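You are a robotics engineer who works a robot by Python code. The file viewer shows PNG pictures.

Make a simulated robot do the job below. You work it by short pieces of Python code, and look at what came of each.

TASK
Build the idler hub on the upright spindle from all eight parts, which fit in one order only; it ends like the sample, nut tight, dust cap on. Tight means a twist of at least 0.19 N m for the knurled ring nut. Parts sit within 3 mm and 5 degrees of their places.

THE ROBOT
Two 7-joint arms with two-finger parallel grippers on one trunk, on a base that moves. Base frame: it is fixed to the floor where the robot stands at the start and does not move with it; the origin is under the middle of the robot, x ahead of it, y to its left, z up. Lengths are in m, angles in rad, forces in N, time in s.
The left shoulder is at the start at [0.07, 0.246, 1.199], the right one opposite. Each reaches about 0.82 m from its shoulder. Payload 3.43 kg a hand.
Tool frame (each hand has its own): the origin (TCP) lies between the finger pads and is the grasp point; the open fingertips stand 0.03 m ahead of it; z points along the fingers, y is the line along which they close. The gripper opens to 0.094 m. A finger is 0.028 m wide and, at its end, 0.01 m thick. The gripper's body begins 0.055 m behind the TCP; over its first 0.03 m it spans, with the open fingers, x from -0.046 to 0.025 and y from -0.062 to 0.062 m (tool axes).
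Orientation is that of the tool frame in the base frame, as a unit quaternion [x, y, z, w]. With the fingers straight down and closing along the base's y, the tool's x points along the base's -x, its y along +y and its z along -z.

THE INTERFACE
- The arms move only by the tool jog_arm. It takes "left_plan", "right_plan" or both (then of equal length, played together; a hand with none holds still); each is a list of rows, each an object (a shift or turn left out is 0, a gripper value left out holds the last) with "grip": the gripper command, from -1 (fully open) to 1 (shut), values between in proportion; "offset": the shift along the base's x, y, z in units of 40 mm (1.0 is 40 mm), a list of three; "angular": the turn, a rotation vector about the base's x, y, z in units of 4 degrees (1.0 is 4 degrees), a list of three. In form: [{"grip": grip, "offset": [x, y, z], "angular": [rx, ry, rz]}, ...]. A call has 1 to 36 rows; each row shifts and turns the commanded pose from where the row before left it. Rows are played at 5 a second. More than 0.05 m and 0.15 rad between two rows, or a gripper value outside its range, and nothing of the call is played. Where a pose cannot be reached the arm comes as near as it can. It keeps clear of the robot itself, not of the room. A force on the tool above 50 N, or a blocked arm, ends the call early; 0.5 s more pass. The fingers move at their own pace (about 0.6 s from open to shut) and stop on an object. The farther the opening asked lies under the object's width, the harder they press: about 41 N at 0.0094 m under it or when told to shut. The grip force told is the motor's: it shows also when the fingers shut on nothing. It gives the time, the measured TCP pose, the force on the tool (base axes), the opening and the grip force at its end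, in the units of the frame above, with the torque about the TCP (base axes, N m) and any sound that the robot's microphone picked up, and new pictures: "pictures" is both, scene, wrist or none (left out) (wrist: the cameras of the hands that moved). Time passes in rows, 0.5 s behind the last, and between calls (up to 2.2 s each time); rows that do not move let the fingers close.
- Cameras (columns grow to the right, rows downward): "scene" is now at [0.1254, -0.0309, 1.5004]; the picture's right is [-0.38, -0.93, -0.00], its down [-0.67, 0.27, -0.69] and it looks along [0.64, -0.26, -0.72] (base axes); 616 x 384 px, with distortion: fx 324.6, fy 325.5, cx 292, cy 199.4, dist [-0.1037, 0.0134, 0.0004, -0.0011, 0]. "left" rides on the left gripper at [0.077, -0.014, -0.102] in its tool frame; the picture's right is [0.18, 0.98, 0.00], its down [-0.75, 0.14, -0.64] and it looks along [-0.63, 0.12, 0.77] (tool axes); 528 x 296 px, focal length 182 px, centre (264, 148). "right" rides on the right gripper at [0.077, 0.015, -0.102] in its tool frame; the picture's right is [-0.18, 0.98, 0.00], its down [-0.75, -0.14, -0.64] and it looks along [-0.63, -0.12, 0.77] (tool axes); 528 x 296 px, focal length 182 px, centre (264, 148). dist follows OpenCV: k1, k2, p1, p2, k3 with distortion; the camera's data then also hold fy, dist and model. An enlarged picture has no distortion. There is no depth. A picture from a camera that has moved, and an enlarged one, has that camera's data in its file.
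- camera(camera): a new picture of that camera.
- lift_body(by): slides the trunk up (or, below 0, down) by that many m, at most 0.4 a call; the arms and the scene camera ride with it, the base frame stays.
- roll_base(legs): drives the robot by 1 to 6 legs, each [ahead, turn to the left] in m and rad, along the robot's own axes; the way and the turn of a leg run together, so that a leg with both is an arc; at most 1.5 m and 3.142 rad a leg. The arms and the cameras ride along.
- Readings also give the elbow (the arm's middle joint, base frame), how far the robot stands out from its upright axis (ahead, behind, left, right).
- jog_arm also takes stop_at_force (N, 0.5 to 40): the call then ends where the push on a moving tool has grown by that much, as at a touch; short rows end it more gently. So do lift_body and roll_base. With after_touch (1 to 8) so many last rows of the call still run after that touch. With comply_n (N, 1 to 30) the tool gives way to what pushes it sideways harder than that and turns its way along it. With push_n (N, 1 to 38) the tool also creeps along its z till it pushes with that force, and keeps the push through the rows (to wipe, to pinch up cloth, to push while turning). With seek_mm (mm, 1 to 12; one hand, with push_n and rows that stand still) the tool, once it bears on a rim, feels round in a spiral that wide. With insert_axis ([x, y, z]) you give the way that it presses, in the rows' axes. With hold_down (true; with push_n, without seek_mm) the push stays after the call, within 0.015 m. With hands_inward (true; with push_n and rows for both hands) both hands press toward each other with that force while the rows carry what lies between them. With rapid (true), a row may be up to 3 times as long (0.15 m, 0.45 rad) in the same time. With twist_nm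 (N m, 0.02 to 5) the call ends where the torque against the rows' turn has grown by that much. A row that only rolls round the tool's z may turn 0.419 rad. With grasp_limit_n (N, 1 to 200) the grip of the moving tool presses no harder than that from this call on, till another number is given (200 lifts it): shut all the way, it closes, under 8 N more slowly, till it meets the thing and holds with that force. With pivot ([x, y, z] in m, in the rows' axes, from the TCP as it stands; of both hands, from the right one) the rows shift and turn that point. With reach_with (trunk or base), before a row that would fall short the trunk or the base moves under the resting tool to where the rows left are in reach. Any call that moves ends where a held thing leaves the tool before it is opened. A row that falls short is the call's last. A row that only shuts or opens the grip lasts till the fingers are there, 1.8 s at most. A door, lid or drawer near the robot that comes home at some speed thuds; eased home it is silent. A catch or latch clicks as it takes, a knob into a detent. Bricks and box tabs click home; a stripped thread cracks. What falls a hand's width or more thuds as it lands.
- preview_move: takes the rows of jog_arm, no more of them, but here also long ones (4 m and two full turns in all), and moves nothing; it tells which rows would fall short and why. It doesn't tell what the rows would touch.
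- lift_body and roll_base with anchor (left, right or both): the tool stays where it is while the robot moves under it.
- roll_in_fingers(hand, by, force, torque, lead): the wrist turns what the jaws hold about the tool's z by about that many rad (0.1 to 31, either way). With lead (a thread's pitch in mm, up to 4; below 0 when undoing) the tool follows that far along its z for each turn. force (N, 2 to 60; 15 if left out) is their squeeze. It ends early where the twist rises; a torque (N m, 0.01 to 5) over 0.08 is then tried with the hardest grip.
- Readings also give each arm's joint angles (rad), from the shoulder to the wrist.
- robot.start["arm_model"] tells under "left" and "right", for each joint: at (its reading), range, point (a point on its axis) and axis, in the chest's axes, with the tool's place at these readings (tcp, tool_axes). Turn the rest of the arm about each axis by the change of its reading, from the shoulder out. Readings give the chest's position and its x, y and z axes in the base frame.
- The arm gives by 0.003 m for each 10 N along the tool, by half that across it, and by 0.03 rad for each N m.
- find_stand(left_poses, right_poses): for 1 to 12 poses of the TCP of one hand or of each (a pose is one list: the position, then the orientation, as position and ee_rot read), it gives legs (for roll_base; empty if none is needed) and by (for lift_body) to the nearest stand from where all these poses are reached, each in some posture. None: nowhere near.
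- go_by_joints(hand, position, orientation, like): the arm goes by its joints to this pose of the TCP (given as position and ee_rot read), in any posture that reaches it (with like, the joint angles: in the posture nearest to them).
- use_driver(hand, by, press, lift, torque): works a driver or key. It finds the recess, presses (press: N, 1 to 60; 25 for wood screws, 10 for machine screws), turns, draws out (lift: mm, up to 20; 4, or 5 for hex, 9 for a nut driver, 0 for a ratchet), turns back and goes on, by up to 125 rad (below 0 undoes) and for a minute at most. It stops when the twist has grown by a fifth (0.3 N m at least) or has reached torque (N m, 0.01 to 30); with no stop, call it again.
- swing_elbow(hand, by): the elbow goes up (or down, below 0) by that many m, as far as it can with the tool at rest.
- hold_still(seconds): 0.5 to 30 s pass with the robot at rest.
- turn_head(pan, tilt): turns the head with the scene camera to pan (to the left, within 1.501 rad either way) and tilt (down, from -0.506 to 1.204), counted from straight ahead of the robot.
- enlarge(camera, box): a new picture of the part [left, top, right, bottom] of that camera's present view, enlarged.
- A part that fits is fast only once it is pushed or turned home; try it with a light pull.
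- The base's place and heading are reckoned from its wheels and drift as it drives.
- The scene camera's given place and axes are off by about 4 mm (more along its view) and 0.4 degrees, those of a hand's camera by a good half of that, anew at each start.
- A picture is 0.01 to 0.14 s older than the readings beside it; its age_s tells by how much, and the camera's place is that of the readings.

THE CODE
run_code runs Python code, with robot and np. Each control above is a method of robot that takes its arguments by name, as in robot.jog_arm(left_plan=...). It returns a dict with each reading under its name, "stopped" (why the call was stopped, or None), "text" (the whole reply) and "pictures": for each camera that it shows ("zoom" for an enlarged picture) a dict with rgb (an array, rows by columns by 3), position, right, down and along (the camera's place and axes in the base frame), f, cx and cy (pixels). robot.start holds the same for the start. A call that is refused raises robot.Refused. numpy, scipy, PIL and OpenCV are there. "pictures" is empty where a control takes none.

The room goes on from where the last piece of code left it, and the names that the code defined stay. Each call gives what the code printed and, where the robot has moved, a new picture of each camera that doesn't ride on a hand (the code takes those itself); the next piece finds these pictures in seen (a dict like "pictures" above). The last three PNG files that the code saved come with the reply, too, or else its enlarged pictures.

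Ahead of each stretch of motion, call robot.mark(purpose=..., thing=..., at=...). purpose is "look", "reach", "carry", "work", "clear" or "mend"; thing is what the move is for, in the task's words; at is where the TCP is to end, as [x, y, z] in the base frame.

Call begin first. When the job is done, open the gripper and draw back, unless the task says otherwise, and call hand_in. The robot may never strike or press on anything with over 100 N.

Request:
begin()

```text
The code runs in /workdir/runs/start0.
t: 0.0
left_position: [0.4252, -0.0112, 1.1745]
left_ee_rot: [0.0, 1.0, 0.0, 0.002]
left_ft_force: [-0.4, -0.3, 0.7]
left_torque: [0.0, 0.03, 0.01]
left_width: 0.0939
left_finger_force: 0.1
left_joint angles: [2.738, -0.007, 0.778, 1.653, 0.112, -1.424, 1.255]
left_elbow: [0.2031, 0.2236, 1.4584]
right_position: [0.3552, -0.2868, 1.1554]
right_ee_rot: [-0.001, 1.0, 0.002, 0.001]
right_ft_force: [0.5, -0.5, -0.3]
right_torque: [-0.01, -0.03, 0.02]
right_width: 0.0938
right_finger_force: 0.1
right_joint angles: [2.96, 1.251, 0.597, 2.26, -0.386, -2.044, 1.522]
right_elbow: [0.1123, -0.5187, 1.3028]
trunk travel left (down, up): [-0.779, 0.061]
robot x, y, heading: [0.0049, 0.0021, 0.004]
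stands out: [0.479, 0.272, 0.313, 0.592]
chest position: [0.0002, 0.0006, 1.2002]
chest axes: [[1.0, 0.0, -0.0001], [0.0, 1.0, 0.0002], [0.0001, -0.0002, 1.0]]
head pan, tilt: [-0.387, 0.806]
at 0 s; pictures: scene
```

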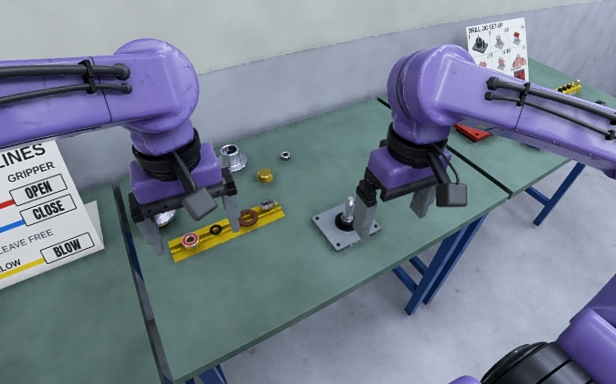

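```python
from PIL import Image
import json
print(robot.start.keys())
print(robot.start.get('arm_model'))
def sv(p,name,scale=1):
    im=Image.fromarray(np.asarray(p['rgb']).astype(np.uint8))
    if scale!=1: im=im.resize((int(im.width*scale),int(im.height*scale)),Image.LANCZOS)
    im.save(name)
r=robot.enlarge(camera='scene',box=[140,120,320,280]); print(r['text']); z1=r['pictures']['zoom']; sv(z1,'z1.png')
print({k:v for k,v in z1.items() if k!='rgb'}, z1['rgb'].shape)
r=robot.camera(camera='left'); pl=r['pictures']['left']; sv(pl,'l.png',2)
r=robot.camera(camera='right'); pr=r['pictures']['right']; sv(pr,'r.png',2)
print({k:v for k,v in pl.items() if k!='rgb'})
print({k:v for k,v in pr.items() if k!='rgb'})
```

```text
dict_keys(['stopped', 'text', 't', 'left_position', 'left_ee_rot', 'left_ft_force', 'left_torque', 'left_width', 'left_finger_force', 'left_joint angles', 'left_elbow', 'right_position', 'right_ee_rot', 'right_ft_force', 'right_torque', 'right_width', 'right_finger_force', 'right_joint angles', 'right_elbow', 'trunk travel left (down, up)', 'robot x, y, heading', 'stands out', 'chest position', 'chest axes', 'head pan, tilt', 'pictures', 'arm_model'])
{'left': {'at': [2.7379, -0.00611, 0.77754, 1.653, 0.11205, -1.42489, 1.25402], 'range': [[-1.15192, 2.96706], [-0.40143, 2.56563], [-2.56563, 2.56563], [0.03491, 2.51327], [-2.86234, 2.86234], [-2.86234, 2.86234], [-3.00197, 3.00197]], 'point': [[0.0699, 0.1773, 0.0], [0.0699, 0.2465, 0.0], [0.104, 0.246, 0.0799], [0.203, 0.2239, 0.2579], [0.2824, 0.1473, 0.246], [0.4233, -0.0117, 0.1646], [0.4233, -0.0117, 0.1096]], 'axis': [[0.0, -1.0, 0.0002], [-0.9197, 0.0001, 0.3927], [-0.3927, 0.006, -0.9197], [0.6469, 0.7126, -0.2715], [-0.6192, 0.6987, 0.3583], [-0.8233, -0.2699, 0.4994], [-0.0011, 0.0004, 1.0]],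 'slides': [False, False, False, False, False, False, False], 'tcp': [0.4235, -0.0117, -0.0254], 'tool_axes': [[-1.0, -0.0004, -0.0011], [-0.0004, 1.0, -0.0004], [0.0011, -0.0004, -1.0]]}, 'right': {'at': [2.96008, 1.25105, 0.59673, 2.25985, -0.38624, -2.04361, 1.52193], 'range': [[-1.15192, 2.96706], [-0.40143, 2.56563], [-2.56563, 2.56563], [0.03491, 2.51327], [-2.86234, 2.86234], [-2.86234, 2.86234], [-3.00197, 3.00197]], 'point': [[0.0699, -0.1769, 0.0001], [0.0699, -0.2461, 0.0001], [0.0748, -0.3285, 0.027], [0.1133, -0.5157, 0.1008], [0.203, -0.4549, 0.125], [0.3546, -0.2866, 0.1461], [0.3547, -0.2866, 0.0911]], 'axis': [[0.0, -1.0, 0.0002], [0.9836, 0.0, -0.1804], [0.0567, -0.9493, 0.3094], [-0.4111, 0.2602, 0.8737], [0.6662, 0.7399, 0.0932], [0.8659, -0.0409, -0.4985], [0.002, 0.0007, -1.0]], 'slides': [False, False, False, False, False, False, False], 'tcp': [0.3549, -0.2865, -0.0439], 'tool_axes': [[-1.0, -0.0012, -0.002], [-0.0012, 1.0, 0.0007], [0.002, 0.0007, -1.0]]}}
2.34 times; it has an f, cx and cy of its own
{'position': array([ 0.1254, -0.0309,  1.5004]), 'right': array([-3.771e-01, -9.262e-01, -1.000e-04]), 'down': array([-0.6687,  0.2724, -0.6919]), 'along': array([ 0.6408, -0.2608, -0.722 ]), 'f': 761.1, 'cx': 458.1, 'cy': 191.0, 'age_s': 0.014} (385, 616, 3)
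{'position': array([ 0.3478, -0.0275,  1.276 ]), 'right': array([-1.840e-01,  9.829e-01, -7.000e-04]), 'down': array([0.7518, 0.1412, 0.6442]), 'along': array([ 0.6333,  0.1181, -0.7649]), 'f': 181.5, 'cx': 264.0, 'cy': 148.0, 'age_s': 0.022}
{'position': array([ 0.2794, -0.2737,  1.2575]), 'right': array([1.847e-01, 9.828e-01, 9.000e-04]), 'down': array([ 0.7509, -0.1417,  0.6451]), 'along': array([ 0.6341, -0.1184, -0.7641]), 'f': 181.5, 'cx': 264.0, 'cy': 148.0, 'age_s': 0.02}
at 0 s; pictures: z1.png, l.png, r.png
```

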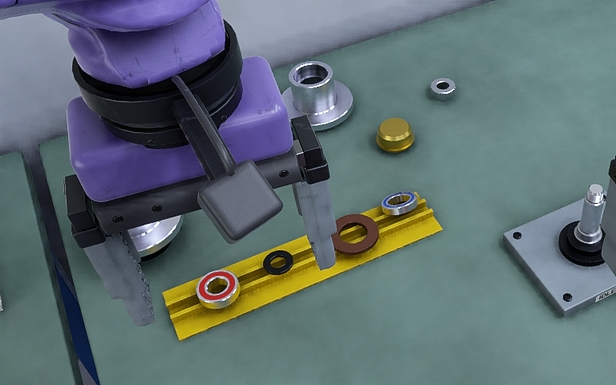

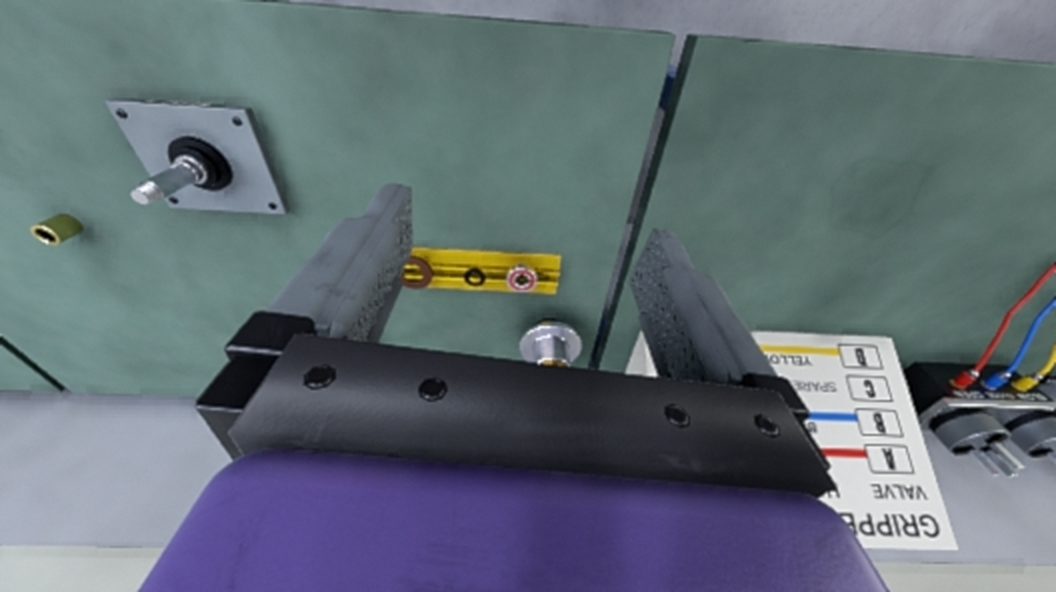

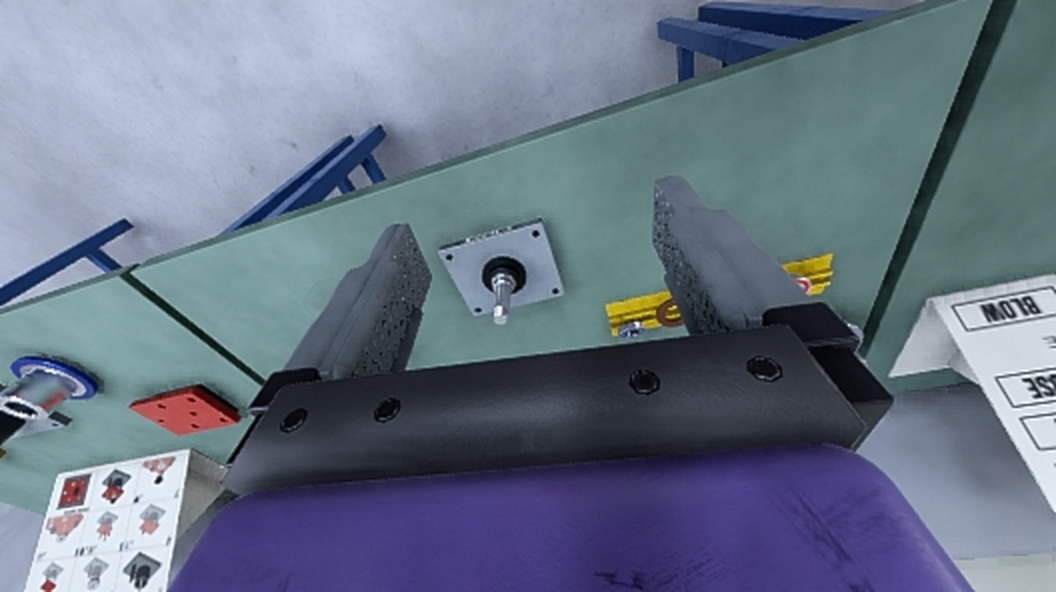

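```python
def zoom(cam,box,name=None):
    r=robot.enlarge(camera=cam,box=box); z=r['pictures']['zoom']
    if name: sv(z,name)
    return z
zs=zoom('scene',[300,185,400,255],'a.png')
zr=zoom('scene',[170,195,290,270],'b.png')
zh=zoom('scene',[205,130,305,195],'c.png')
print(zs['rgb'].shape, zs['f'])
```

```text
(385, 616, 3) 1765.4
at 0 s; pictures: a.png, b.png, c.png
```

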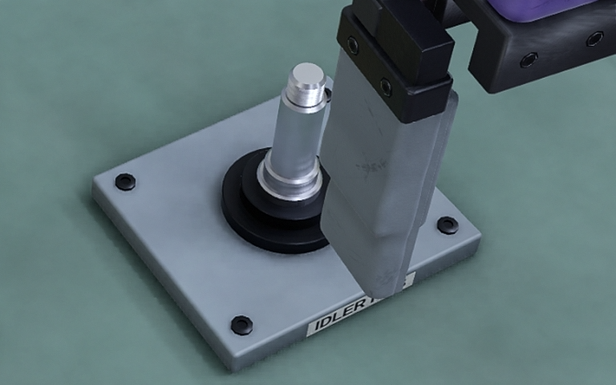

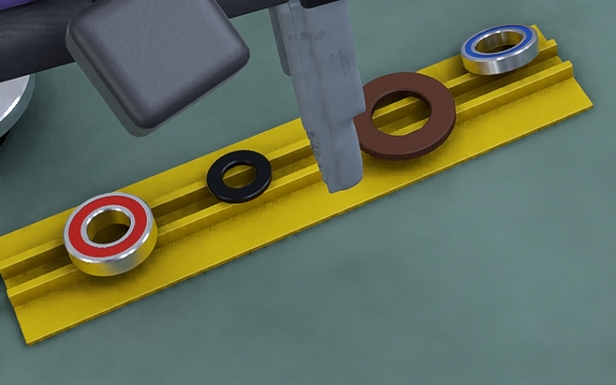

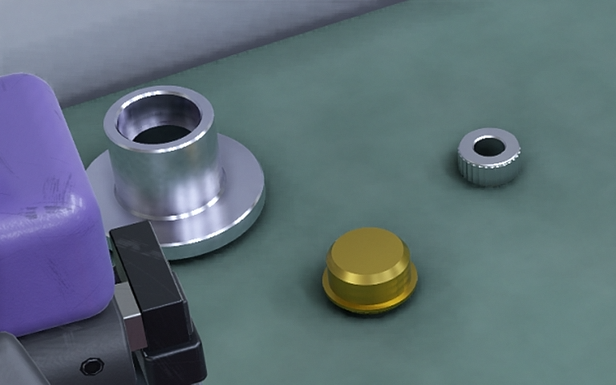

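```python
zl1=zoom('left',[235,145,315,190],'a.png')
zl2=zoom('left',[45,40,155,115],'b.png')
zl3=zoom('left',[0,90,70,135],'c.png')
print(zl1['rgb'].shape, zl1['f'])
```

```text
(296, 528, 3) 1194.1
at 0 s; pictures: a.png, b.png, c.png
```

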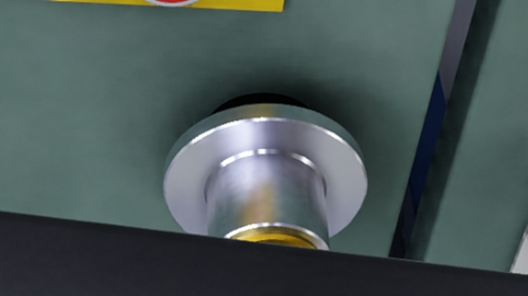

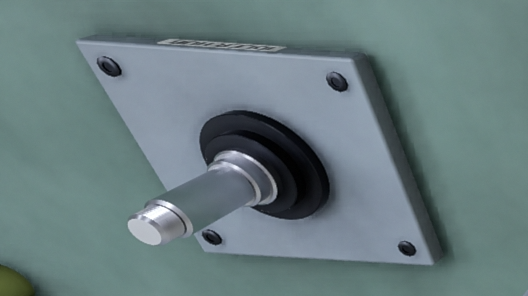

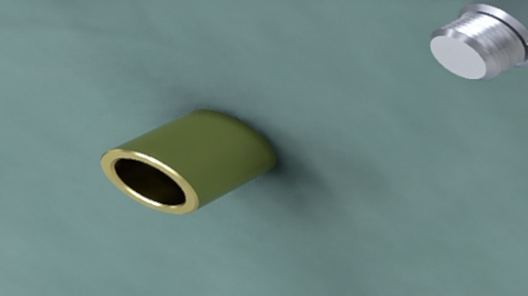

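```python
zr1=zoom('right',[205,105,295,165],'a.png')
zl4=zoom('left',[195,110,290,160],'b.png')
zs2=zoom('scene',[130,190,210,250],'c.png')
```

```text
at 0 s; pictures: a.png, b.png, c.png
```

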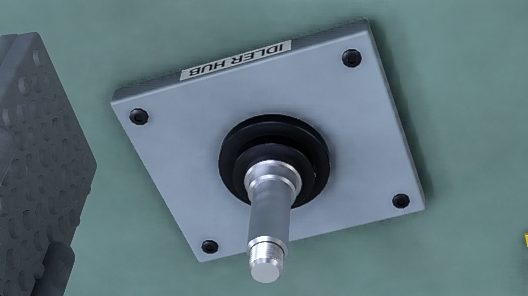

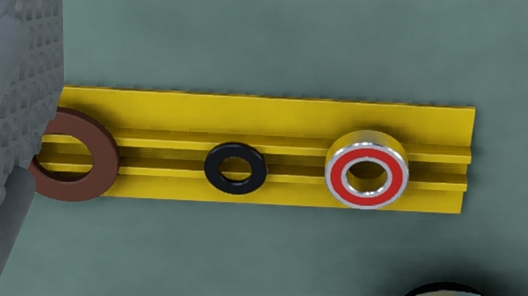

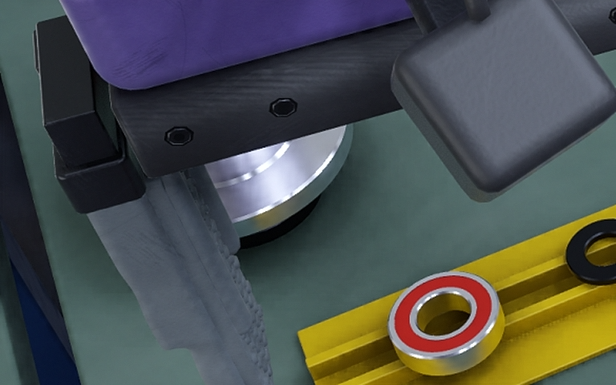

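```python
def ray(p,u,v):
    d=np.array(p['along'])+np.array(p['right'])*(u-p['cx'])/p['f']+np.array(p['down'])*(v-p['cy'])/p.get('fy',p['f'])
    return np.array(p['position'],float), d/np.linalg.norm(d)
def proj(p,X):
    X=np.atleast_2d(X)-np.array(p['position'])
    z=X@np.array(p['along'])
    return np.stack([p['cx']+p['f']*(X@np.array(p['right']))/z, p['cy']+p.get('fy',p['f'])*(X@np.array(p['down']))/z],-1)
def tri(obs):
    A=np.zeros((3,3));b=np.zeros(3);rs=[]
    for p,u,v in obs:
        o,d=ray(p,u,v);M=np.eye(3)-np.outer(d,d);A+=M;b+=M@o;rs.append((o,M))
    X=np.linalg.solve(A,b)
    return X,[round(float(np.linalg.norm(M@(X-o)))*1000,2) for o,M in rs]
def onz(p,u,v,z):
    o,d=ray(p,u,v);return o+d*(z-o[2])/d[2]
np.set_printoptions(precision=4,suppress=True)
print({k:v for k,v in zs.items() if k!='rgb'})
print('top',tri([(zs,307,73),(zl2,144,230),(zr1,265,272)]))
# bolts: near-left, near-right, far-left, far-right
print('NL',tri([(zs,241,324),(zl2,337,81),(zr1,351,58)]))
print('NR',tri([(zs,448,224),(zl2,108,66),(zr1,138,117)]))
print('FL',tri([(zs,125,181),(zl2,407,248),(zr1,401,201)]))
print('FR',tri([(zl2,211,237),(zr1,210,247)]))
print('red',tri([(zr,108,226),(zl4,366,176)]))
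print('washer',tri([(zr,239,174),(zl4,235,168)]))
```

```text
{'position': array([ 0.1254, -0.0309,  1.5004]), 'right': array([-0.3771, -0.9262, -0.0001]), 'down': array([-0.6687,  0.2724, -0.6919]), 'along': array([ 0.6408, -0.2608, -0.722 ]), 'f': 1765.4, 'cx': -12.1, 'cy': 79.0, 'age_s': 0.014}
top (array([ 0.5603, -0.3576,  0.9558]), [1.8, 0.92, 0.99])
NL (array([ 0.5062, -0.3064,  0.8687]), [1.0, 0.58, 0.82])
NR (array([ 0.5202, -0.4212,  0.869 ]), [1.37, 0.7, 1.06])
FL (array([ 0.6007, -0.2946,  0.8691]), [1.03, 0.76, 0.31])
FR (array([ 0.6146, -0.4098,  0.8698]), [0.39, 0.39])
red (array([0.6752, 0.0234, 0.8451]), [0.68, 0.68])
washer (array([ 0.6841, -0.0453,  0.8437]), [0.61, 0.61])
at 0 s; pictures: none, as the robot has not moved
```

```python
zr2=zoom('right',[295,135,355,175],'a.png')
zr3=zoom('right',[375,118,440,175],'b.png')
for z in (0.855,):
    print('plate corner bottom',onz(zs,232,373,z), 'top', onz(zs,231,356,z+0.012))
    print('hub flange', onz(zh,172,190,z+0.012), 'cap',onz(zh,370,280,z+0.005),'nut',onz(zh,489,147,z+0.012))
    print('sleeve',onz(zl3,230,142,z))
    for n,(u,v) in dict(red=(108,226),washer=(239,174),seal=(402,112),blue=(499,42)).items(): print(n,onz(zr,u,v,z+0.015))
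    print('sample',onz(zl1,265,190,z+0.03))
```

```text
plate corner bottom [ 0.4933 -0.2957  0.855 ] top [ 0.4945 -0.2945  0.867 ]
hub flange [ 0.9038 -0.1487  0.867 ] cap [ 0.8068 -0.2236  0.86  ] nut [ 0.8749 -0.3141  0.867 ]
sleeve [ 0.6846 -0.5697  0.855 ]
red [0.6538 0.0208 0.87  ]
washer [ 0.6614 -0.0442  0.87  ]
seal [ 0.6697 -0.1297  0.87  ]
blue [ 0.6972 -0.1912  0.87  ]
sample [0.7714 0.0879 0.885 ]
at 0 s; pictures: a.png, b.png
```

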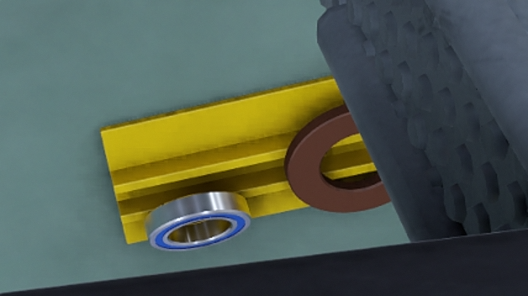

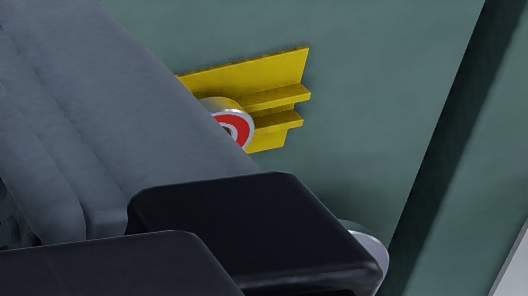

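```python
zb=zoom('scene',[236,190,296,230],'a.png'); print(zb['f'])
zb2=zoom('right',[300,150,336,172],'b.png'); print(zb2['f'])
zs3=zoom('scene',[320,190,380,235],'c.png'); print(zs3['f'])
```

```text
3125.2
2442.4
2756.3
at 0 s; pictures: a.png, b.png, c.png
```

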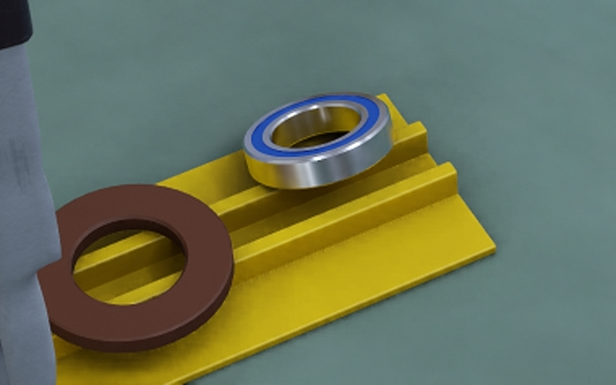

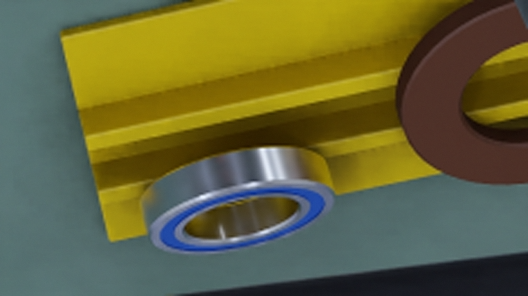

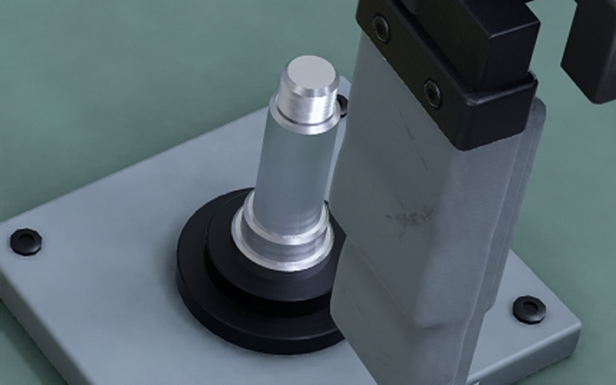

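```python
import cv2
from scipy.optimize import least_squares
from scipy.spatial.transform import Rotation as Rot
from scipy import ndimage as ndi
def basis(n):
    n=np.array(n,float);n/=np.linalg.norm(n)
    a=np.array([1.,0,0])-n*n[0];a/=np.linalg.norm(a);return a,np.cross(n,a),n
def circ(c,r,n=(0,0,1),t=None):
    a,b,n=basis(n)
    if t is None: t=np.linspace(0,2*np.pi,90,endpoint=False)
    return np.array(c)+r*(np.outer(np.cos(t),a)+np.outer(np.sin(t),b))
def overlay(p,circles,name,scale=2,crop=None,gamma=1.0):
    im=np.asarray(p['rgb']).astype(np.uint8)
    if gamma!=1: im=(255*(im/255.)**gamma).astype(np.uint8)
    im=cv2.resize(im,None,fx=scale,fy=scale,interpolation=cv2.INTER_CUBIC).copy()
    cols=[(255,0,0),(0,255,0),(255,0,255),(0,255,255),(255,128,0),(255,255,0)]
    for i,c in enumerate(circles):
        uv=proj(p,circ(*c))
        for u,v in uv:
            cv2.circle(im,(int(round((u+.5)*scale-.5)),int(round((v+.5)*scale-.5))),1,cols[i%6],-1)
    if crop: im=im[crop[1]*scale:crop[3]*scale,crop[0]*scale:crop[2]*scale]
    if name: Image.fromarray(im).save(name)
    return im
def grid(p,name,crop,scale=4,gamma=1.0,step=10):
    im=overlay(p,[],None,scale,crop,gamma).copy()
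    for u in range((crop[0]//step+1)*step,crop[2],step):
        x=int((u-crop[0]+.5)*scale); cv2.line(im,(x,0),(x,6),(255,255,0),1)
        if u%(2*step)==0: cv2.putText(im,str(u),(x-12,18),0,0.38,(255,255,0),1)
        for v in range((crop[1]//step+1)*step,crop[3],step):
            y=int((v-crop[1]+.5)*scale); cv2.circle(im,(x,y),1,(255,0,0) if (u%(2*step)==0 and v%(2*step)==0) else (255,255,0),-1)
    for v in range((crop[1]//step+1)*step,crop[3],step):
        y=int((v-crop[1]+.5)*scale)
        if v%(2*step)==0: cv2.putText(im,str(v),(0,y+4),0,0.38,(255,255,0),1)
    if name: Image.fromarray(im).save(name)
    return im
grid(zs3,'a.png',[160,40,380,365],3,0.6)
zl5=zoom('left',[62,62,122,108]); print(zl5['f']); grid(zl5,'b.png',[0,0,528,296],2,0.6,20)
zr5=zoom('right',[232,124,272,166]); print(zr5['f']); grid(zr5,'c.png',[140,0,400,296],3,0.6)
```

```text
1168.1
1279.4
at 0 s; pictures: a.png, b.png, c.png
```

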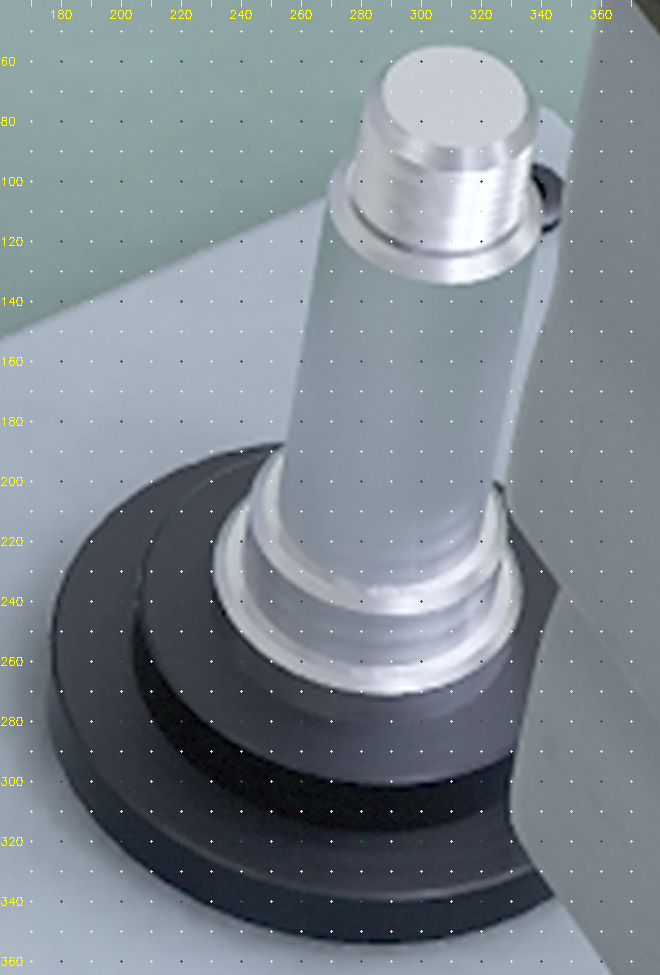

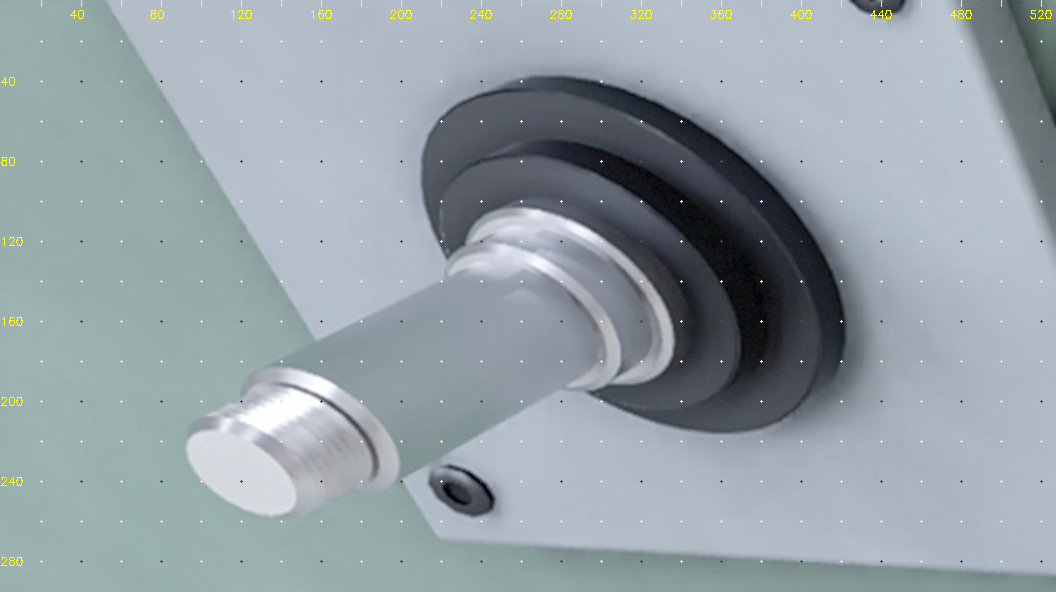

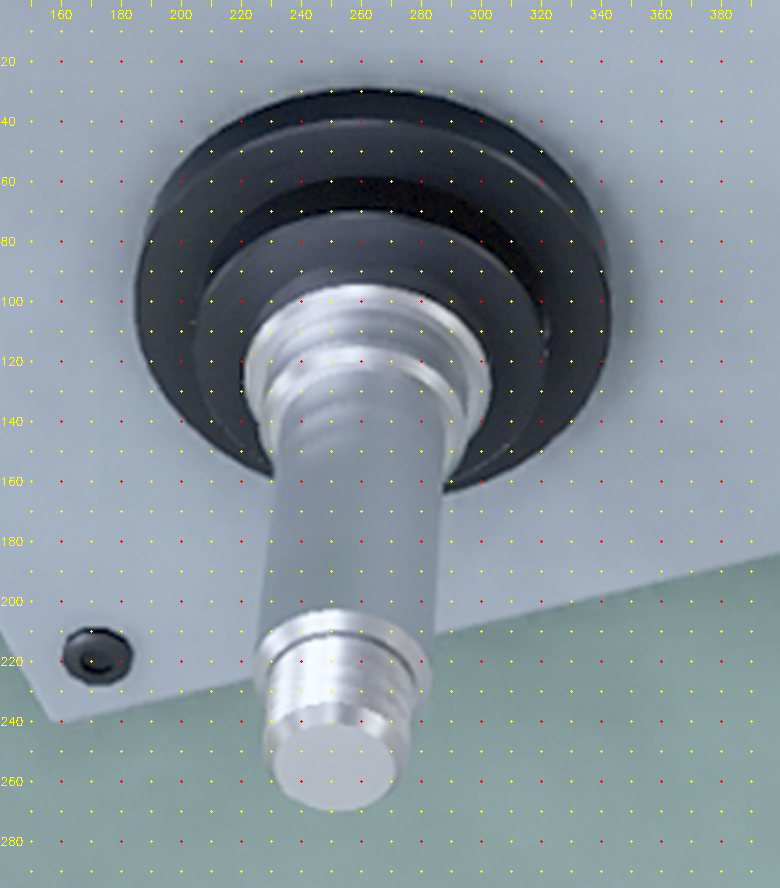

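```python
def res_circle(p,pts,c,r,n=(0,0,1)):
    # signed distance in px from points to projected circle
    t=np.linspace(0,2*np.pi,361)
    uv=proj(p,circ(c,r,n,t)); cc=uv[:-1].mean(0)
    pts=np.asarray(pts,float)
    A=uv[:-1];B=uv[1:];D=B-A
    s=np.clip(((pts[:,None]-A)*D).sum(-1)/(D*D).sum(-1),0,1)
    Q=A+s[...,None]*D
    d=np.linalg.norm(pts[:,None]-Q,axis=-1);i=d.argmin(1);k=np.arange(len(pts))
    N=np.stack([D[i,1],-D[i,0]],-1);N/=np.linalg.norm(N,axis=1)[:,None]
    N*=np.sign(((A[i]-cc)*N).sum(-1))[:,None]
    return ((pts-Q[k,i])*N).sum(-1)
def fit_rz(p,pts,xy,r0,z0):
    s=least_squares(lambda x:res_circle(p,pts,[xy[0],xy[1],x[1]],x[0]),[r0,z0],x_scale=1e-3)
    return round(s.x[0]*2000,1),round(s.x[1],4),round(float(np.abs(s.fun).max()),1)
def fit_xyr(p,pts,z):
    P=np.array([onz(p,u,v,z) for u,v in pts]);c=P.mean(0);r=np.linalg.norm(P-c,axis=1).mean()
    s=least_squares(lambda x:res_circle(p,pts,[x[0],x[1],z],x[2]),[c[0],c[1],r],x_scale=1e-3)
    return s.x[:2],round(s.x[2]*2000,1),round(float(np.abs(s.fun).max()),1)
zt=0.9558
xy,d,e=fit_xyr(zs3,[(287,70),(310,55),(335.5,73),(312,88.5),(294,60),(329,62),(329,84),(294,82)],zt);print(xy,d,e)
print('shaft top',fit_rz(zs3,[(269.5,107),(276,121),(290,130.5),(308,134),(328,128.5),(339,116)],xy,.01,.94))
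print('25 top',fit_rz(zs3,[(243.5,212),(252,230),(270,241),(290,244.5),(312,239),(326,225)],xy,.0125,.9))
print('30 top',fit_rz(zs3,[(231,228),(238,249),(260,265),(288,271),(316,264),(333,240)],xy,.015,.89))
print('step2 top',fit_rz(zs3,[(207,240),(218,270),(250,293),(288,301),(328,294)],xy,.022,.885))
print('step1 top',fit_rz(zs3,[(177,256),(190,295),(240,331),(290,339),(335,332),(210,202),(250,188)],xy,.03,.875))
print('step1 bot',fit_rz(zs3,[(176,280),(190,313),(240,347),(285,354),(340,342)],xy,.03,.868))
xy,d,e=fit_xyr(zl5,[(93,226),(108,214),(130,221),(148,245),(134,257),(110,249)],zt);print(xy,d,e)
print('shaft top',fit_rz(zl5,[(121,194),(140,182.5),(165,189),(190,210),(199,233),(190,243)],xy,.01,.94))
print('25 top',fit_rz(zl5,[(224,130),(245,120.5),(275,129),(300,150),(310,176),(300,192)],xy,.0125,.9))
print('30 top',fit_rz(zl5,[(234,116),(262,103),(295,113),(325,140),(336,168),(325,187)],xy,.015,.89))
print('step2 top',fit_rz(zl5,[(220,103),(258,76),(310,92),(350,128),(369,170),(350,199)],xy,.022,.885))
print('step1 bot',fit_rz(zl5,[(240,44),(277,37),(340,54),(400,106),(422,164),(408,198)],xy,.03,.868))
grid(zb,'a.png',[20,70,510,370],2,0.7,10)
grid(zh,'b.png',[70,70,540,330],2,0.7,10)
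grid(zr,'c.png',[0,130,300,360],3,0.7,10)
```

```text
[ 0.5601 -0.356 ] 12.9 0.9
shaft top (np.float64(19.3), np.float64(0.9411), 0.7)
25 top (np.float64(24.3), np.float64(0.897), 0.6)
30 top (np.float64(29.7), np.float64(0.8885), 1.0)
step2 top (np.float64(42.3), np.float64(0.8823), 2.7)
step1 top (np.float64(58.5), np.float64(0.8748), 1.9)
step1 bot (np.float64(58.1), np.float64(0.8675), 1.6)
[ 0.5611 -0.3589] 13.6 1.3
shaft top (np.float64(19.7), np.float64(0.941), 0.9)
25 top (np.float64(24.8), np.float64(0.8967), 0.6)
30 top (np.float64(29.8), np.float64(0.8881), 1.0)
step2 top (np.float64(43.4), np.float64(0.8831), 1.6)
step1 bot (np.float64(60.2), np.float64(0.8683), 1.3)
at 0 s; pictures: a.png, b.png, c.png
```

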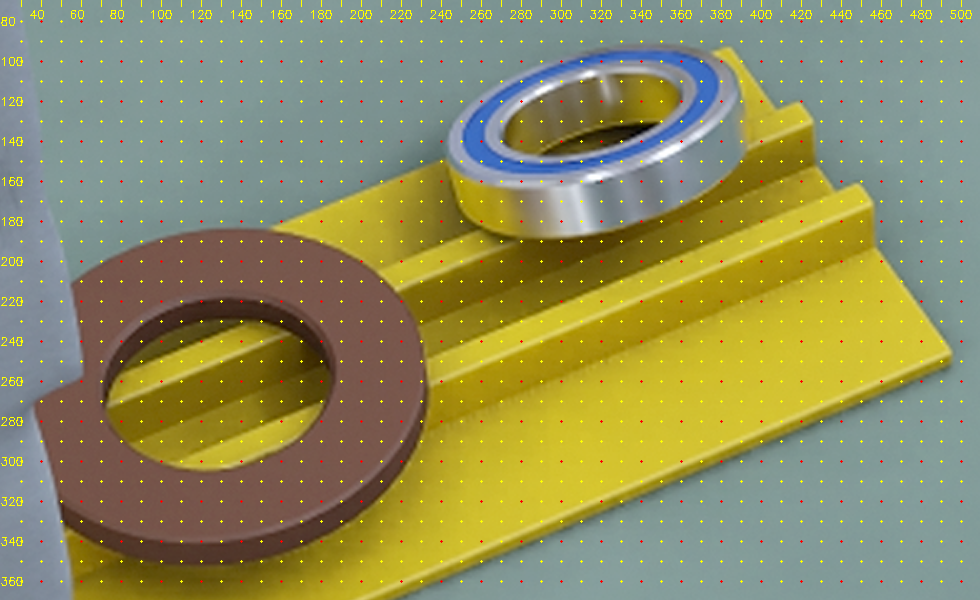

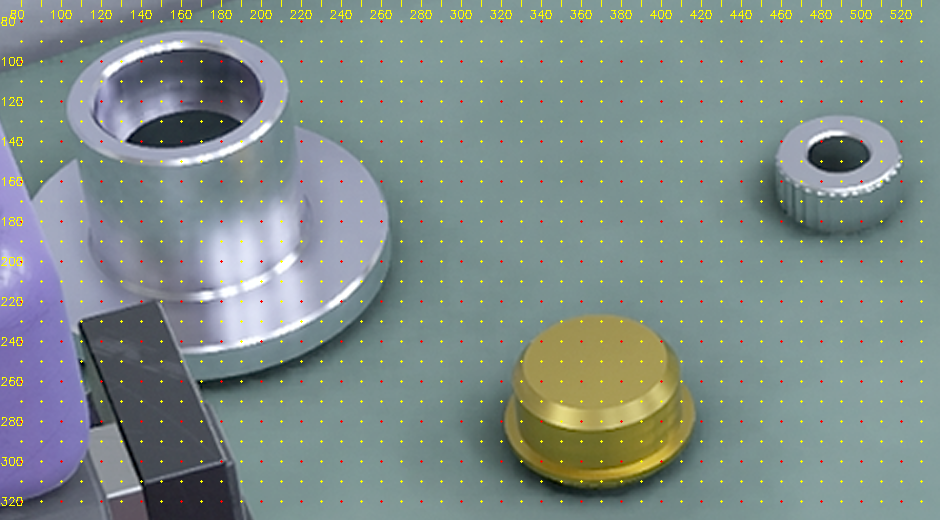

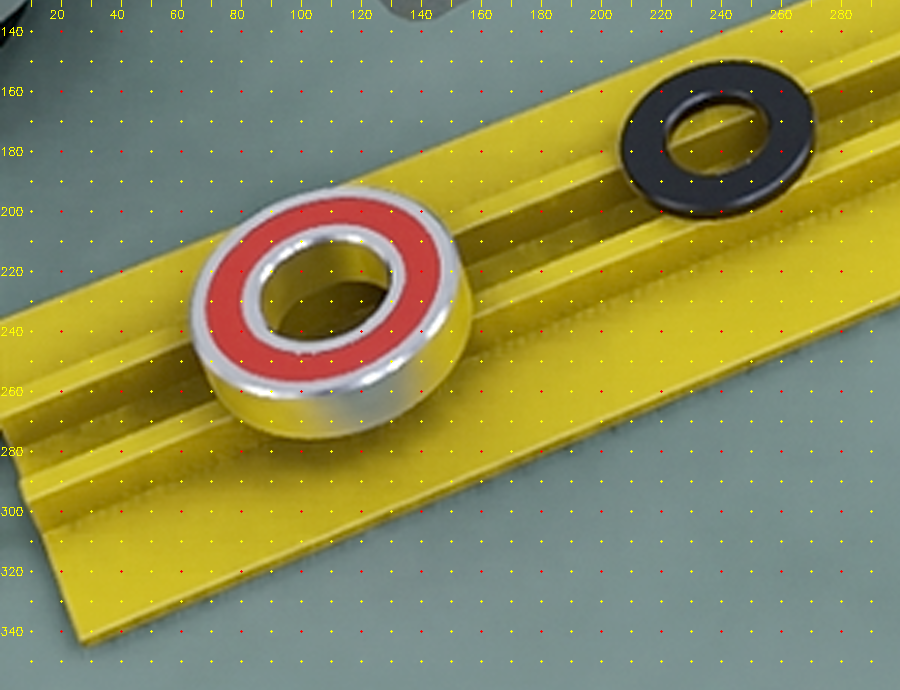

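```python
ZT=0.854
print('seal ID',fit_xyr(zb,[(72,265),(88,233),(133,217.5),(172,230),(187,256),(170,290),(126,305),(85,292)],ZT+0.017))
print('seal OD',fit_xyr(zb,[(56,212),(100,188),(140,183),(200,203),(232,255),(205,312),(125,340),(60,322)],ZT+0.017))
print('red ID',fit_xyr(zr,[(87,230),(95,214),(110,209),(126,214),(130,223),(122,238),(105,244),(92,240)],ZT+0.024))
print('red OD',fit_xyr(zr,[(63,234),(78,205),(113,191),(143,201),(153,222),(136,251),(102,262),(73,254)],ZT+0.024))
print('washer ID',fit_xyr(zr,[(222,177),(228,166),(241,162),(253,166),(256,172),(250,184),(237,188),(225,184)],ZT+0.015))
print('washer OD',fit_xyr(zr,[(207,178),(217,158),(243,149.5),(265,156),(271,170),(260,191),(235,199),(214,193)],ZT+0.015))
print('hub flange bottom',fit_xyr(zh,[(170,259),(200,256),(230,245),(255,224),(265,200)],ZT))
print('hub top OD',fit_xyr(zh,[(103,122),(120,97),(162,84.5),(200,94),(213,115),(195,141),(153,153),(115,143)],ZT+0.06))
print('hub top ID',fit_xyr(zh,[(116,122),(130,102),(162,93),(190,100),(201,115),(188,134),(155,143),(125,137)],ZT+0.06))
print('nut OD',fit_xyr(zh,[(458,150),(468,133),(490,127),(512,134),(520,148),(510,162),(488,167),(466,162)],ZT+0.013))
print('cap flange',fit_xyr(zh,[(322,280),(330,298),(350,308),(370,311),(400,302),(417,278),(411,262)],ZT+0.006))
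print('cap top',fit_xyr(zh,[(326,257),(335,275),(368,284),(398,275),(409,256),(398,235),(335,238)],ZT+0.023))
S0=robot.start['pictures']['scene']; print({k:v for k,v in S0.items() if k!='rgb'})
def und(p,u,v):
    K=np.array([[p['f'],0,p['cx']],[0,p['fy'],p['cy']],[0,0,1]])
    q=cv2.undistortPoints(np.array([[[u,v]]],float),K,np.array(p['dist'],float),P=K)[0,0];return q
for n,(u,v) in dict(FL=(175,378),FR=(512,193),BR=(377,98),BL=(122,183)).items(): print(n,onz(S0,*und(S0,u,v),ZT))
for n,(u,v) in dict(leg1=(409,313),leg2=(427,303)).items(): print(n,onz(S0,*und(S0,u,v),0))
R0=Rot.from_quat([0,1,0,0])
def Ry(deg): return Rot.from_euler('z',deg,degrees=True)*R0
def P(x,y,z,yaw): return [x,y,z]+list(Ry(yaw).as_quat())
poses=[P(.56,-.358,.91,0),P(.56,-.358,1.06,0),P(.685,-.57,.9,0),P(.875,-.314,.89,0),P(.807,-.224,.89,0),P(.904,-.149,.91,0),P(.904,-.149,1.0,0),P(.67,-.13,.89,97),P(.654,.021,.89,97)]
print(robot.find_stand(right_poses=poses)['text'])
```

```text
seal ID (array([ 0.669 , -0.1293]), np.float64(30.5), 0.8)
seal OD (array([ 0.6692, -0.1294]), np.float64(54.4), 2.4)
red ID (array([0.6469, 0.02  ]), np.float64(20.2), 0.9)
red OD (array([0.6469, 0.0201]), np.float64(41.4), 1.3)
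washer ID (array([ 0.6617, -0.0441]), np.float64(16.5), 0.3)
washer OD (array([ 0.6624, -0.0443]), np.float64(31.3), 0.6)
hub flange bottom (array([ 0.907 , -0.1529]), np.float64(87.4), 0.3)
hub top OD (array([ 0.9034, -0.148 ]), np.float64(54.9), 0.5)
hub top ID (array([ 0.9034, -0.1481]), np.float64(41.7), 1.0)
nut OD (array([ 0.8748, -0.314 ]), np.float64(33.5), 0.7)
cap flange (array([ 0.8081, -0.2238]), np.float64(47.3), 0.5)
cap top (array([ 0.8062, -0.2232]), np.float64(41.6), 0.9)
{'position': array([ 0.1254, -0.0309,  1.5004]), 'right': array([-0.3771, -0.9262, -0.0001]), 'down': array([-0.6687,  0.2724, -0.6919]), 'along': array([ 0.6408, -0.2608, -0.722 ]), 'f': 324.6, 'cx': 292.0, 'cy': 199.4, 'fy': 325.5, 'dist': array([-0.1037,  0.0134,  0.0004, -0.0011,  0.    ]), 'model': 'radial', 'age_s': 0.014}
FL [0.3558 0.1103 0.854 ]
FR [ 0.4773 -0.8792  0.854 ]
BR [ 1.0934 -0.7957  0.854 ]
BL [0.9533 0.18   0.854 ]
leg1 [ 0.5293 -0.8143  0.    ]
leg2 [ 0.5361 -0.9303  0.    ]
legs: [[0.0, -0.464], [0.1677, 0.0], [0.0, 1.511]]
by: -0.1
at 0 s; pictures: scene
```

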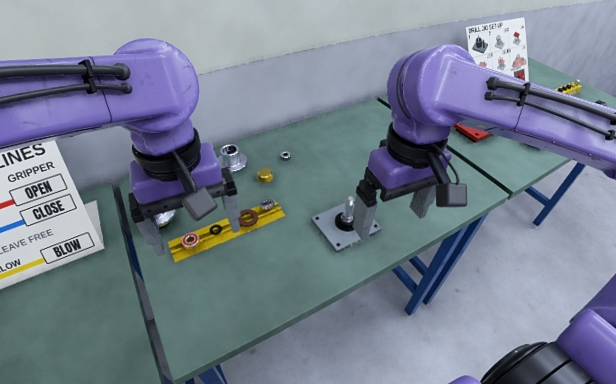

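```python
AM=robot.start['arm_model']
def fk(q,side='right',full=False):
    m=AM[side];Rm=np.eye(3);t=np.zeros(3);pts=[]
    for i in range(7):
        a=np.array(m['axis'][i]);a=a/np.linalg.norm(a);p=np.array(m['point'][i])
        pts.append(Rm@p+t)
        Ri=Rot.from_rotvec(a*(q[i]-m['at'][i])).as_matrix()
        t=t+Rm@(p-Ri@p);Rm=Rm@Ri
    T=Rm@np.array(m['tcp'])+t;A=Rm@np.array(m['tool_axes']).T
    return (T,A,pts) if full else (T,A)
rng_=np.array(AM['right']['range'])
def ik(pos,R,stand,q0):
    x,y,h,z=stand;Rb=Rot.from_euler('z',h).as_matrix()
    p=Rb.T@(np.array(pos)-[x,y,z]);Rt=Rb.T@R.as_matrix()
    def f(q):
        T,A=fk(q);return np.r_[(T-p)*10,Rot.from_matrix(A@Rt.T).as_rotvec()*2,0.01*(q-q0)]
    s=least_squares(f,np.clip(q0,rng_[:,0]+.06,rng_[:,1]-.06),bounds=(rng_[:,0]+.05,rng_[:,1]-.05),max_nfev=60)
    return s.x,np.linalg.norm(s.fun[:6])/10
m=AM['right'];pp=np.array(m['point']);print(np.linalg.norm(pp[3]-pp[1]),np.linalg.norm(pp[5]-pp[3]))
q0=np.array(m['at'])
tilt=Rot.from_rotvec(np.radians(18)*np.array([-np.sin(.122),np.cos(.122),0]))
for stand in [(0.15,-0.075,1.05,1.12),(0.14,-0.10,0.8,1.12),(0.12,-0.05,0.9,1.12),(0.2,-0.1,0.5,1.12)]:
    print(stand)
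    for n,pos,R in [('sp',(.56,-.358,.91),Ry(97)),('sp hi',(.56,-.358,1.06),Ry(97)),('sleeve',(.685,-.57,.9),Ry(97)),('sleeve',(.685,-.57,.9),Ry(40)),('nut',(.875,-.314,.89),Ry(97)),('hub',(.904,-.149,.91),Ry(97)),('hub hi',(.904,-.149,.98),Ry(97)),('blue',(.70,-.19,.89),tilt*Ry(97)),('red',(.65,.02,.89),Ry(97))]:
        q,e=ik(pos,R,stand,q0);print('  ',n,np.round(q,2),round(e*1000,1))
```

```text
0.29104674882224685 0.33580439246680505
(0.15, -0.075, 1.05, 1.12)
   sp [ 2.92  0.38 -1.94  2.42  0.79 -0.64 -2.95] 9.0
   sp hi [ 2.92 -0.08 -2.06  2.33  0.51 -1.17 -2.49] 0.0
   sleeve [ 2.92  1.12 -2.25  1.38 -2.56  1.29 -0.4 ] 0.1
   sleeve [ 2.68  1.19 -2.16  1.38 -2.43  1.4   0.5 ] 0.1
   nut [ 2.78  2.34  1.31  1.43 -1.27 -2.81 -0.43] 0.0
   hub [ 2.87  2.11  0.85  1.46 -1.16 -2.57 -0.15] 0.0
   hub hi [ 2.81  1.97  0.94  1.44 -0.82 -2.81  0.11] 0.0
   blue [ 2.13  2.43  1.22  2.09 -0.46 -2.81  0.37] 0.0
   red [ 2.64  2.09  0.54  2.35 -1.03 -2.37  0.7 ] 0.0
(0.14, -0.1, 0.8, 1.12)
   sp [ 1.26  2.52  1.57  2.45 -1.   -1.73 -0.44] 53.7
   sp hi [ 1.69  2.52  2.03  2.39  0.03 -2.81  0.29] 33.6
   sleeve [ 2.92  0.77 -1.63  1.62  0.62 -0.93 -2.52] 0.1
   sleeve [ 1.73  2.52  1.5   1.62 -1.06 -1.96 -0.15] 0.2
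   nut [ 2.81  1.94  0.62  1.38 -1.2  -2.19 -0.52] 0.0
   hub [ 2.2   1.23  0.65  1.23 -0.8  -1.6  -0.54] 0.0
   hub hi [ 2.33  1.23  0.69  1.22 -0.73 -1.83 -0.44] 0.0
   blue [ 2.74  2.07  0.56  1.96 -0.47 -2.81  0.55] 0.0
   red [ 2.22  1.08  0.72  2.05 -1.02 -1.43  0.34] 0.0
(0.12, -0.05, 0.9, 1.12)
   sp [ 2.89  0.34 -1.68  2.37 -2.71  0.62 -0.01] 0.0
   sp hi [ 2.92 -0.07 -1.79  2.27  0.56 -1.18 -2.39] 0.0
   sleeve [ 1.87  2.51  1.6   1.29 -1.15 -2.09 -1.32] 0.0
   sleeve [ 1.46  2.49  1.44  1.29 -0.92 -1.69 -0.5 ] 0.0
   nut [ 2.69  2.04  0.96  1.22 -1.31 -2.29 -0.7 ] 0.0
   hub [ 2.62  1.52  0.4   1.21 -0.94 -1.78 -0.59] 0.0
   hub hi [ 2.72  1.51  0.5   1.19 -0.86 -2.04 -0.46] 0.0
   blue [ 2.33  2.19  1.    1.93 -0.48 -2.81  0.35] 0.0
   red [ 2.78  1.64  0.27  2.19 -1.1  -1.85  0.39] 0.0
(0.2, -0.1, 0.5, 1.12)
   sp [ 2.26  2.45  1.07  2.46 -0.51 -2.81  0.21] 50.9
   sp hi [ 1.77  2.19  2.    2.46  0.17 -2.81  0.44] 25.2
   sleeve [ 2.51  2.43  1.22  1.87 -0.92 -2.81 -0.53] 0.0
   sleeve [ 2.51  2.43  1.22  1.87 -0.92 -2.81  0.47] 0.0
   nut [ 2.24  1.27  0.63  1.5  -0.91 -1.54 -0.63] 0.0
   hub [ 1.94  0.83  0.91  1.25 -0.75 -1.55 -0.46] 0.0
   hub hi [ 2.05  0.84  0.95  1.24 -0.66 -1.73 -0.38] 0.0
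   blue [ 2.21  1.21  0.7   1.98 -0.68 -1.71 -0.08] 0.0
   red [ 1.97  0.59  1.01  1.92 -0.96 -1.38  0.39] 0.0
at 0 s; pictures: none, as the robot has not moved
```

```python
def ik(pos,R,stand,q0,side='left'):
    rg=np.array(AM[side]['range'])
    x,y,h,z=stand;Rb=Rot.from_euler('z',h).as_matrix()
    p=Rb.T@(np.array(pos)-[x,y,z]);Rt=Rb.T@R.as_matrix()
    def f(q):
        T,A=fk(q,side);return np.r_[(T-p)*10,Rot.from_matrix(A@Rt.T).as_rotvec()*2,0.01*(q-q0)]
    s=least_squares(f,np.clip(q0,rg[:,0]+.06,rg[:,1]-.06),bounds=(rg[:,0]+.05,rg[:,1]-.05),max_nfev=60)
    return s.x,np.linalg.norm(s.fun[:6])/10
ql=np.array(AM['left']['at'])
for e in (0.1,0.4,0.6,0.8,1.0,1.2,2.2,2.3,2.4,2.5):
    q=ql.copy();q[3]=e;_,_,pts=fk(q,'left',True);print(e,round(np.linalg.norm(pts[5]-pts[1]),3),end=' | ')
print()
qn=np.array([2.5,0.6,0.7,1.9,0,-1.6,1.0])
for h in (-0.7,-0.4,-0.1):
    sh=np.array([0.335,-0.105]);b=sh-Rot.from_euler('z',h).apply([.07,.2465,0])[:2]
    stand=(b[0],b[1],h,1.19);print(np.round(stand,3))
    for n,pos,R in [('sp',(.56,-.358,.91),Ry(-83)),('sp hi',(.56,-.358,1.04),Ry(-83)),('sleeve',(.685,-.57,.9),Ry(-83)),('nut',(.875,-.314,.89),Ry(-83)),('hub',(.904,-.149,.92),Ry(-83)),('blue',(.70,-.19,.89),tilt*Ry(-83)),('seal',(.67,-.13,.89),Ry(-83)),('red',(.65,.02,.89),Ry(-83)),('red hi',(.65,.02,.98),Ry(-83))]:
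        q,e=ik(pos,R,stand,qn);print('  ',n,np.round(q,2),round(e*1000,1))
```

```text
0.1 0.626 | 0.4 0.623 | 0.6 0.614 | 0.8 0.598 | 1.0 0.577 | 1.2 0.549 | 2.2 0.338 | 2.3 0.312 | 2.4 0.285 | 2.5 0.257 | 
[ 0.123 -0.248 -0.7    1.19 ]
   sp [ 2.19  0.74  0.61  2.15 -1.14 -1.07  0.68] 0.0
   sp hi [ 2.5   0.84  0.7   2.19 -0.73 -1.41  0.65] 0.0
   sleeve [ 1.76  0.08  0.71  0.88 -0.45 -1.3   0.14] 0.0
   nut [ 1.77  0.65  0.65  0.89 -0.52 -1.3  -0.4 ] 0.0
   hub [ 1.96  1.01  0.57  1.   -0.61 -1.36 -0.6 ] 0.0
   blue [ 2.25  1.33  0.45  1.75 -0.76 -1.48 -0.12] 0.0
   seal [ 2.12  1.88  0.76  2.14 -1.33 -1.72  0.12] 0.0
   red [ 2.92  0.7  -0.99  2.13 -0.4  -0.39 -1.3 ] 0.1
   red hi [ 2.92  0.35 -1.04  2.2   0.2  -0.62 -1.7 ] 0.1
[ 0.175 -0.305 -0.4    1.19 ]
   sp [ 2.09  0.47  0.78  2.15 -1.13 -1.05  0.67] 0.0
   sp hi [ 2.39  0.58  0.91  2.19 -0.69 -1.32  0.58] 0.0
   sleeve [ 1.76 -0.21  0.77  0.88 -0.46 -1.31  0.14] 0.0
   nut [ 1.73  0.36  0.73  0.89 -0.53 -1.31 -0.39] 0.0
   hub [ 1.85  0.71  0.69  1.   -0.59 -1.35 -0.61] 0.0
   blue [ 2.03  0.98  0.64  1.75 -0.69 -1.37 -0.21] 0.0
   seal [ 2.35  1.38  0.39  2.14 -1.29 -1.37  0.04] 0.0
   red [ 2.06  2.05  0.87  2.13 -1.34 -1.78 -0.32] 0.0
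   red hi [ 2.27  2.1   1.    2.2  -0.98 -2.28 -0.06] 0.0
[ 0.241 -0.343 -0.1    1.19 ]
   sp [ 2.04  0.21  0.94  2.15 -1.14 -1.05  0.68] 0.0
   sp hi [ 2.33  0.34  1.11  2.19 -0.67 -1.27  0.54] 0.0
   sleeve [ 1.46 -0.35  1.37  0.88 -1.05 -1.64  0.38] 0.1
   nut [ 1.71  0.07  0.8   0.89 -0.55 -1.31 -0.38] 0.0
   hub [ 1.8   0.43  0.79  1.   -0.6  -1.36 -0.6 ] 0.0
   blue [ 1.91  0.69  0.79  1.75 -0.68 -1.36 -0.22] 0.0
   seal [ 2.14  0.96  0.57  2.14 -1.25 -1.15 -0.02] 0.0
   red [ 2.83  1.15 -0.23  2.13 -1.21 -1.04 -0.52] 0.0
   red hi [ 2.39  1.76  0.75  2.19 -1.02 -2.01 -0.19] 0.0
at 0 s; pictures: none, as the robot has not moved
```

```python
robot.mark(purpose='look',thing='floor and bench legs before driving',at=[0.4252,-0.0112,1.1745])
r=robot.turn_head(pan=-0.387,tilt=1.2); print(r['text'])
```

```text
t: 1.3
left_position: [0.4253, -0.0113, 1.1745]
left_ee_rot: [0.0, 1.0, 0.0, 0.001]
left_ft_force: [0.6, 0.8, 0.4]
left_torque: [-0.06, 0.01, -0.03]
left_width: 0.0939
left_finger_force: 0.0
left_joint angles: [2.738, -0.007, 0.778, 1.653, 0.112, -1.424, 1.255]
left_elbow: [0.2031, 0.2236, 1.4584]
right_position: [0.3552, -0.2868, 1.1554]
right_ee_rot: [-0.001, 1.0, 0.002, 0.001]
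right_ft_force: [0.2, 0.6, 0.3]
right_torque: [-0.02, 0.01, 0.0]
right_width: 0.0938
right_finger_force: 0.0
right_joint angles: [2.96, 1.251, 0.597, 2.26, -0.386, -2.044, 1.522]
right_elbow: [0.1123, -0.5187, 1.3028]
trunk travel left (down, up): [-0.779, 0.061]
robot x, y, heading: [0.0049, 0.0021, 0.004]
stands out: [0.479, 0.272, 0.313, 0.592]
chest position: [0.0003, 0.0006, 1.2002]
chest axes: [[1.0, 0.0, -0.0001], [0.0, 1.0, 0.0002], [0.0001, -0.0002, 1.0]]
head pan, tilt: [-0.387, 1.201]
at 1 s; pictures: scene
```

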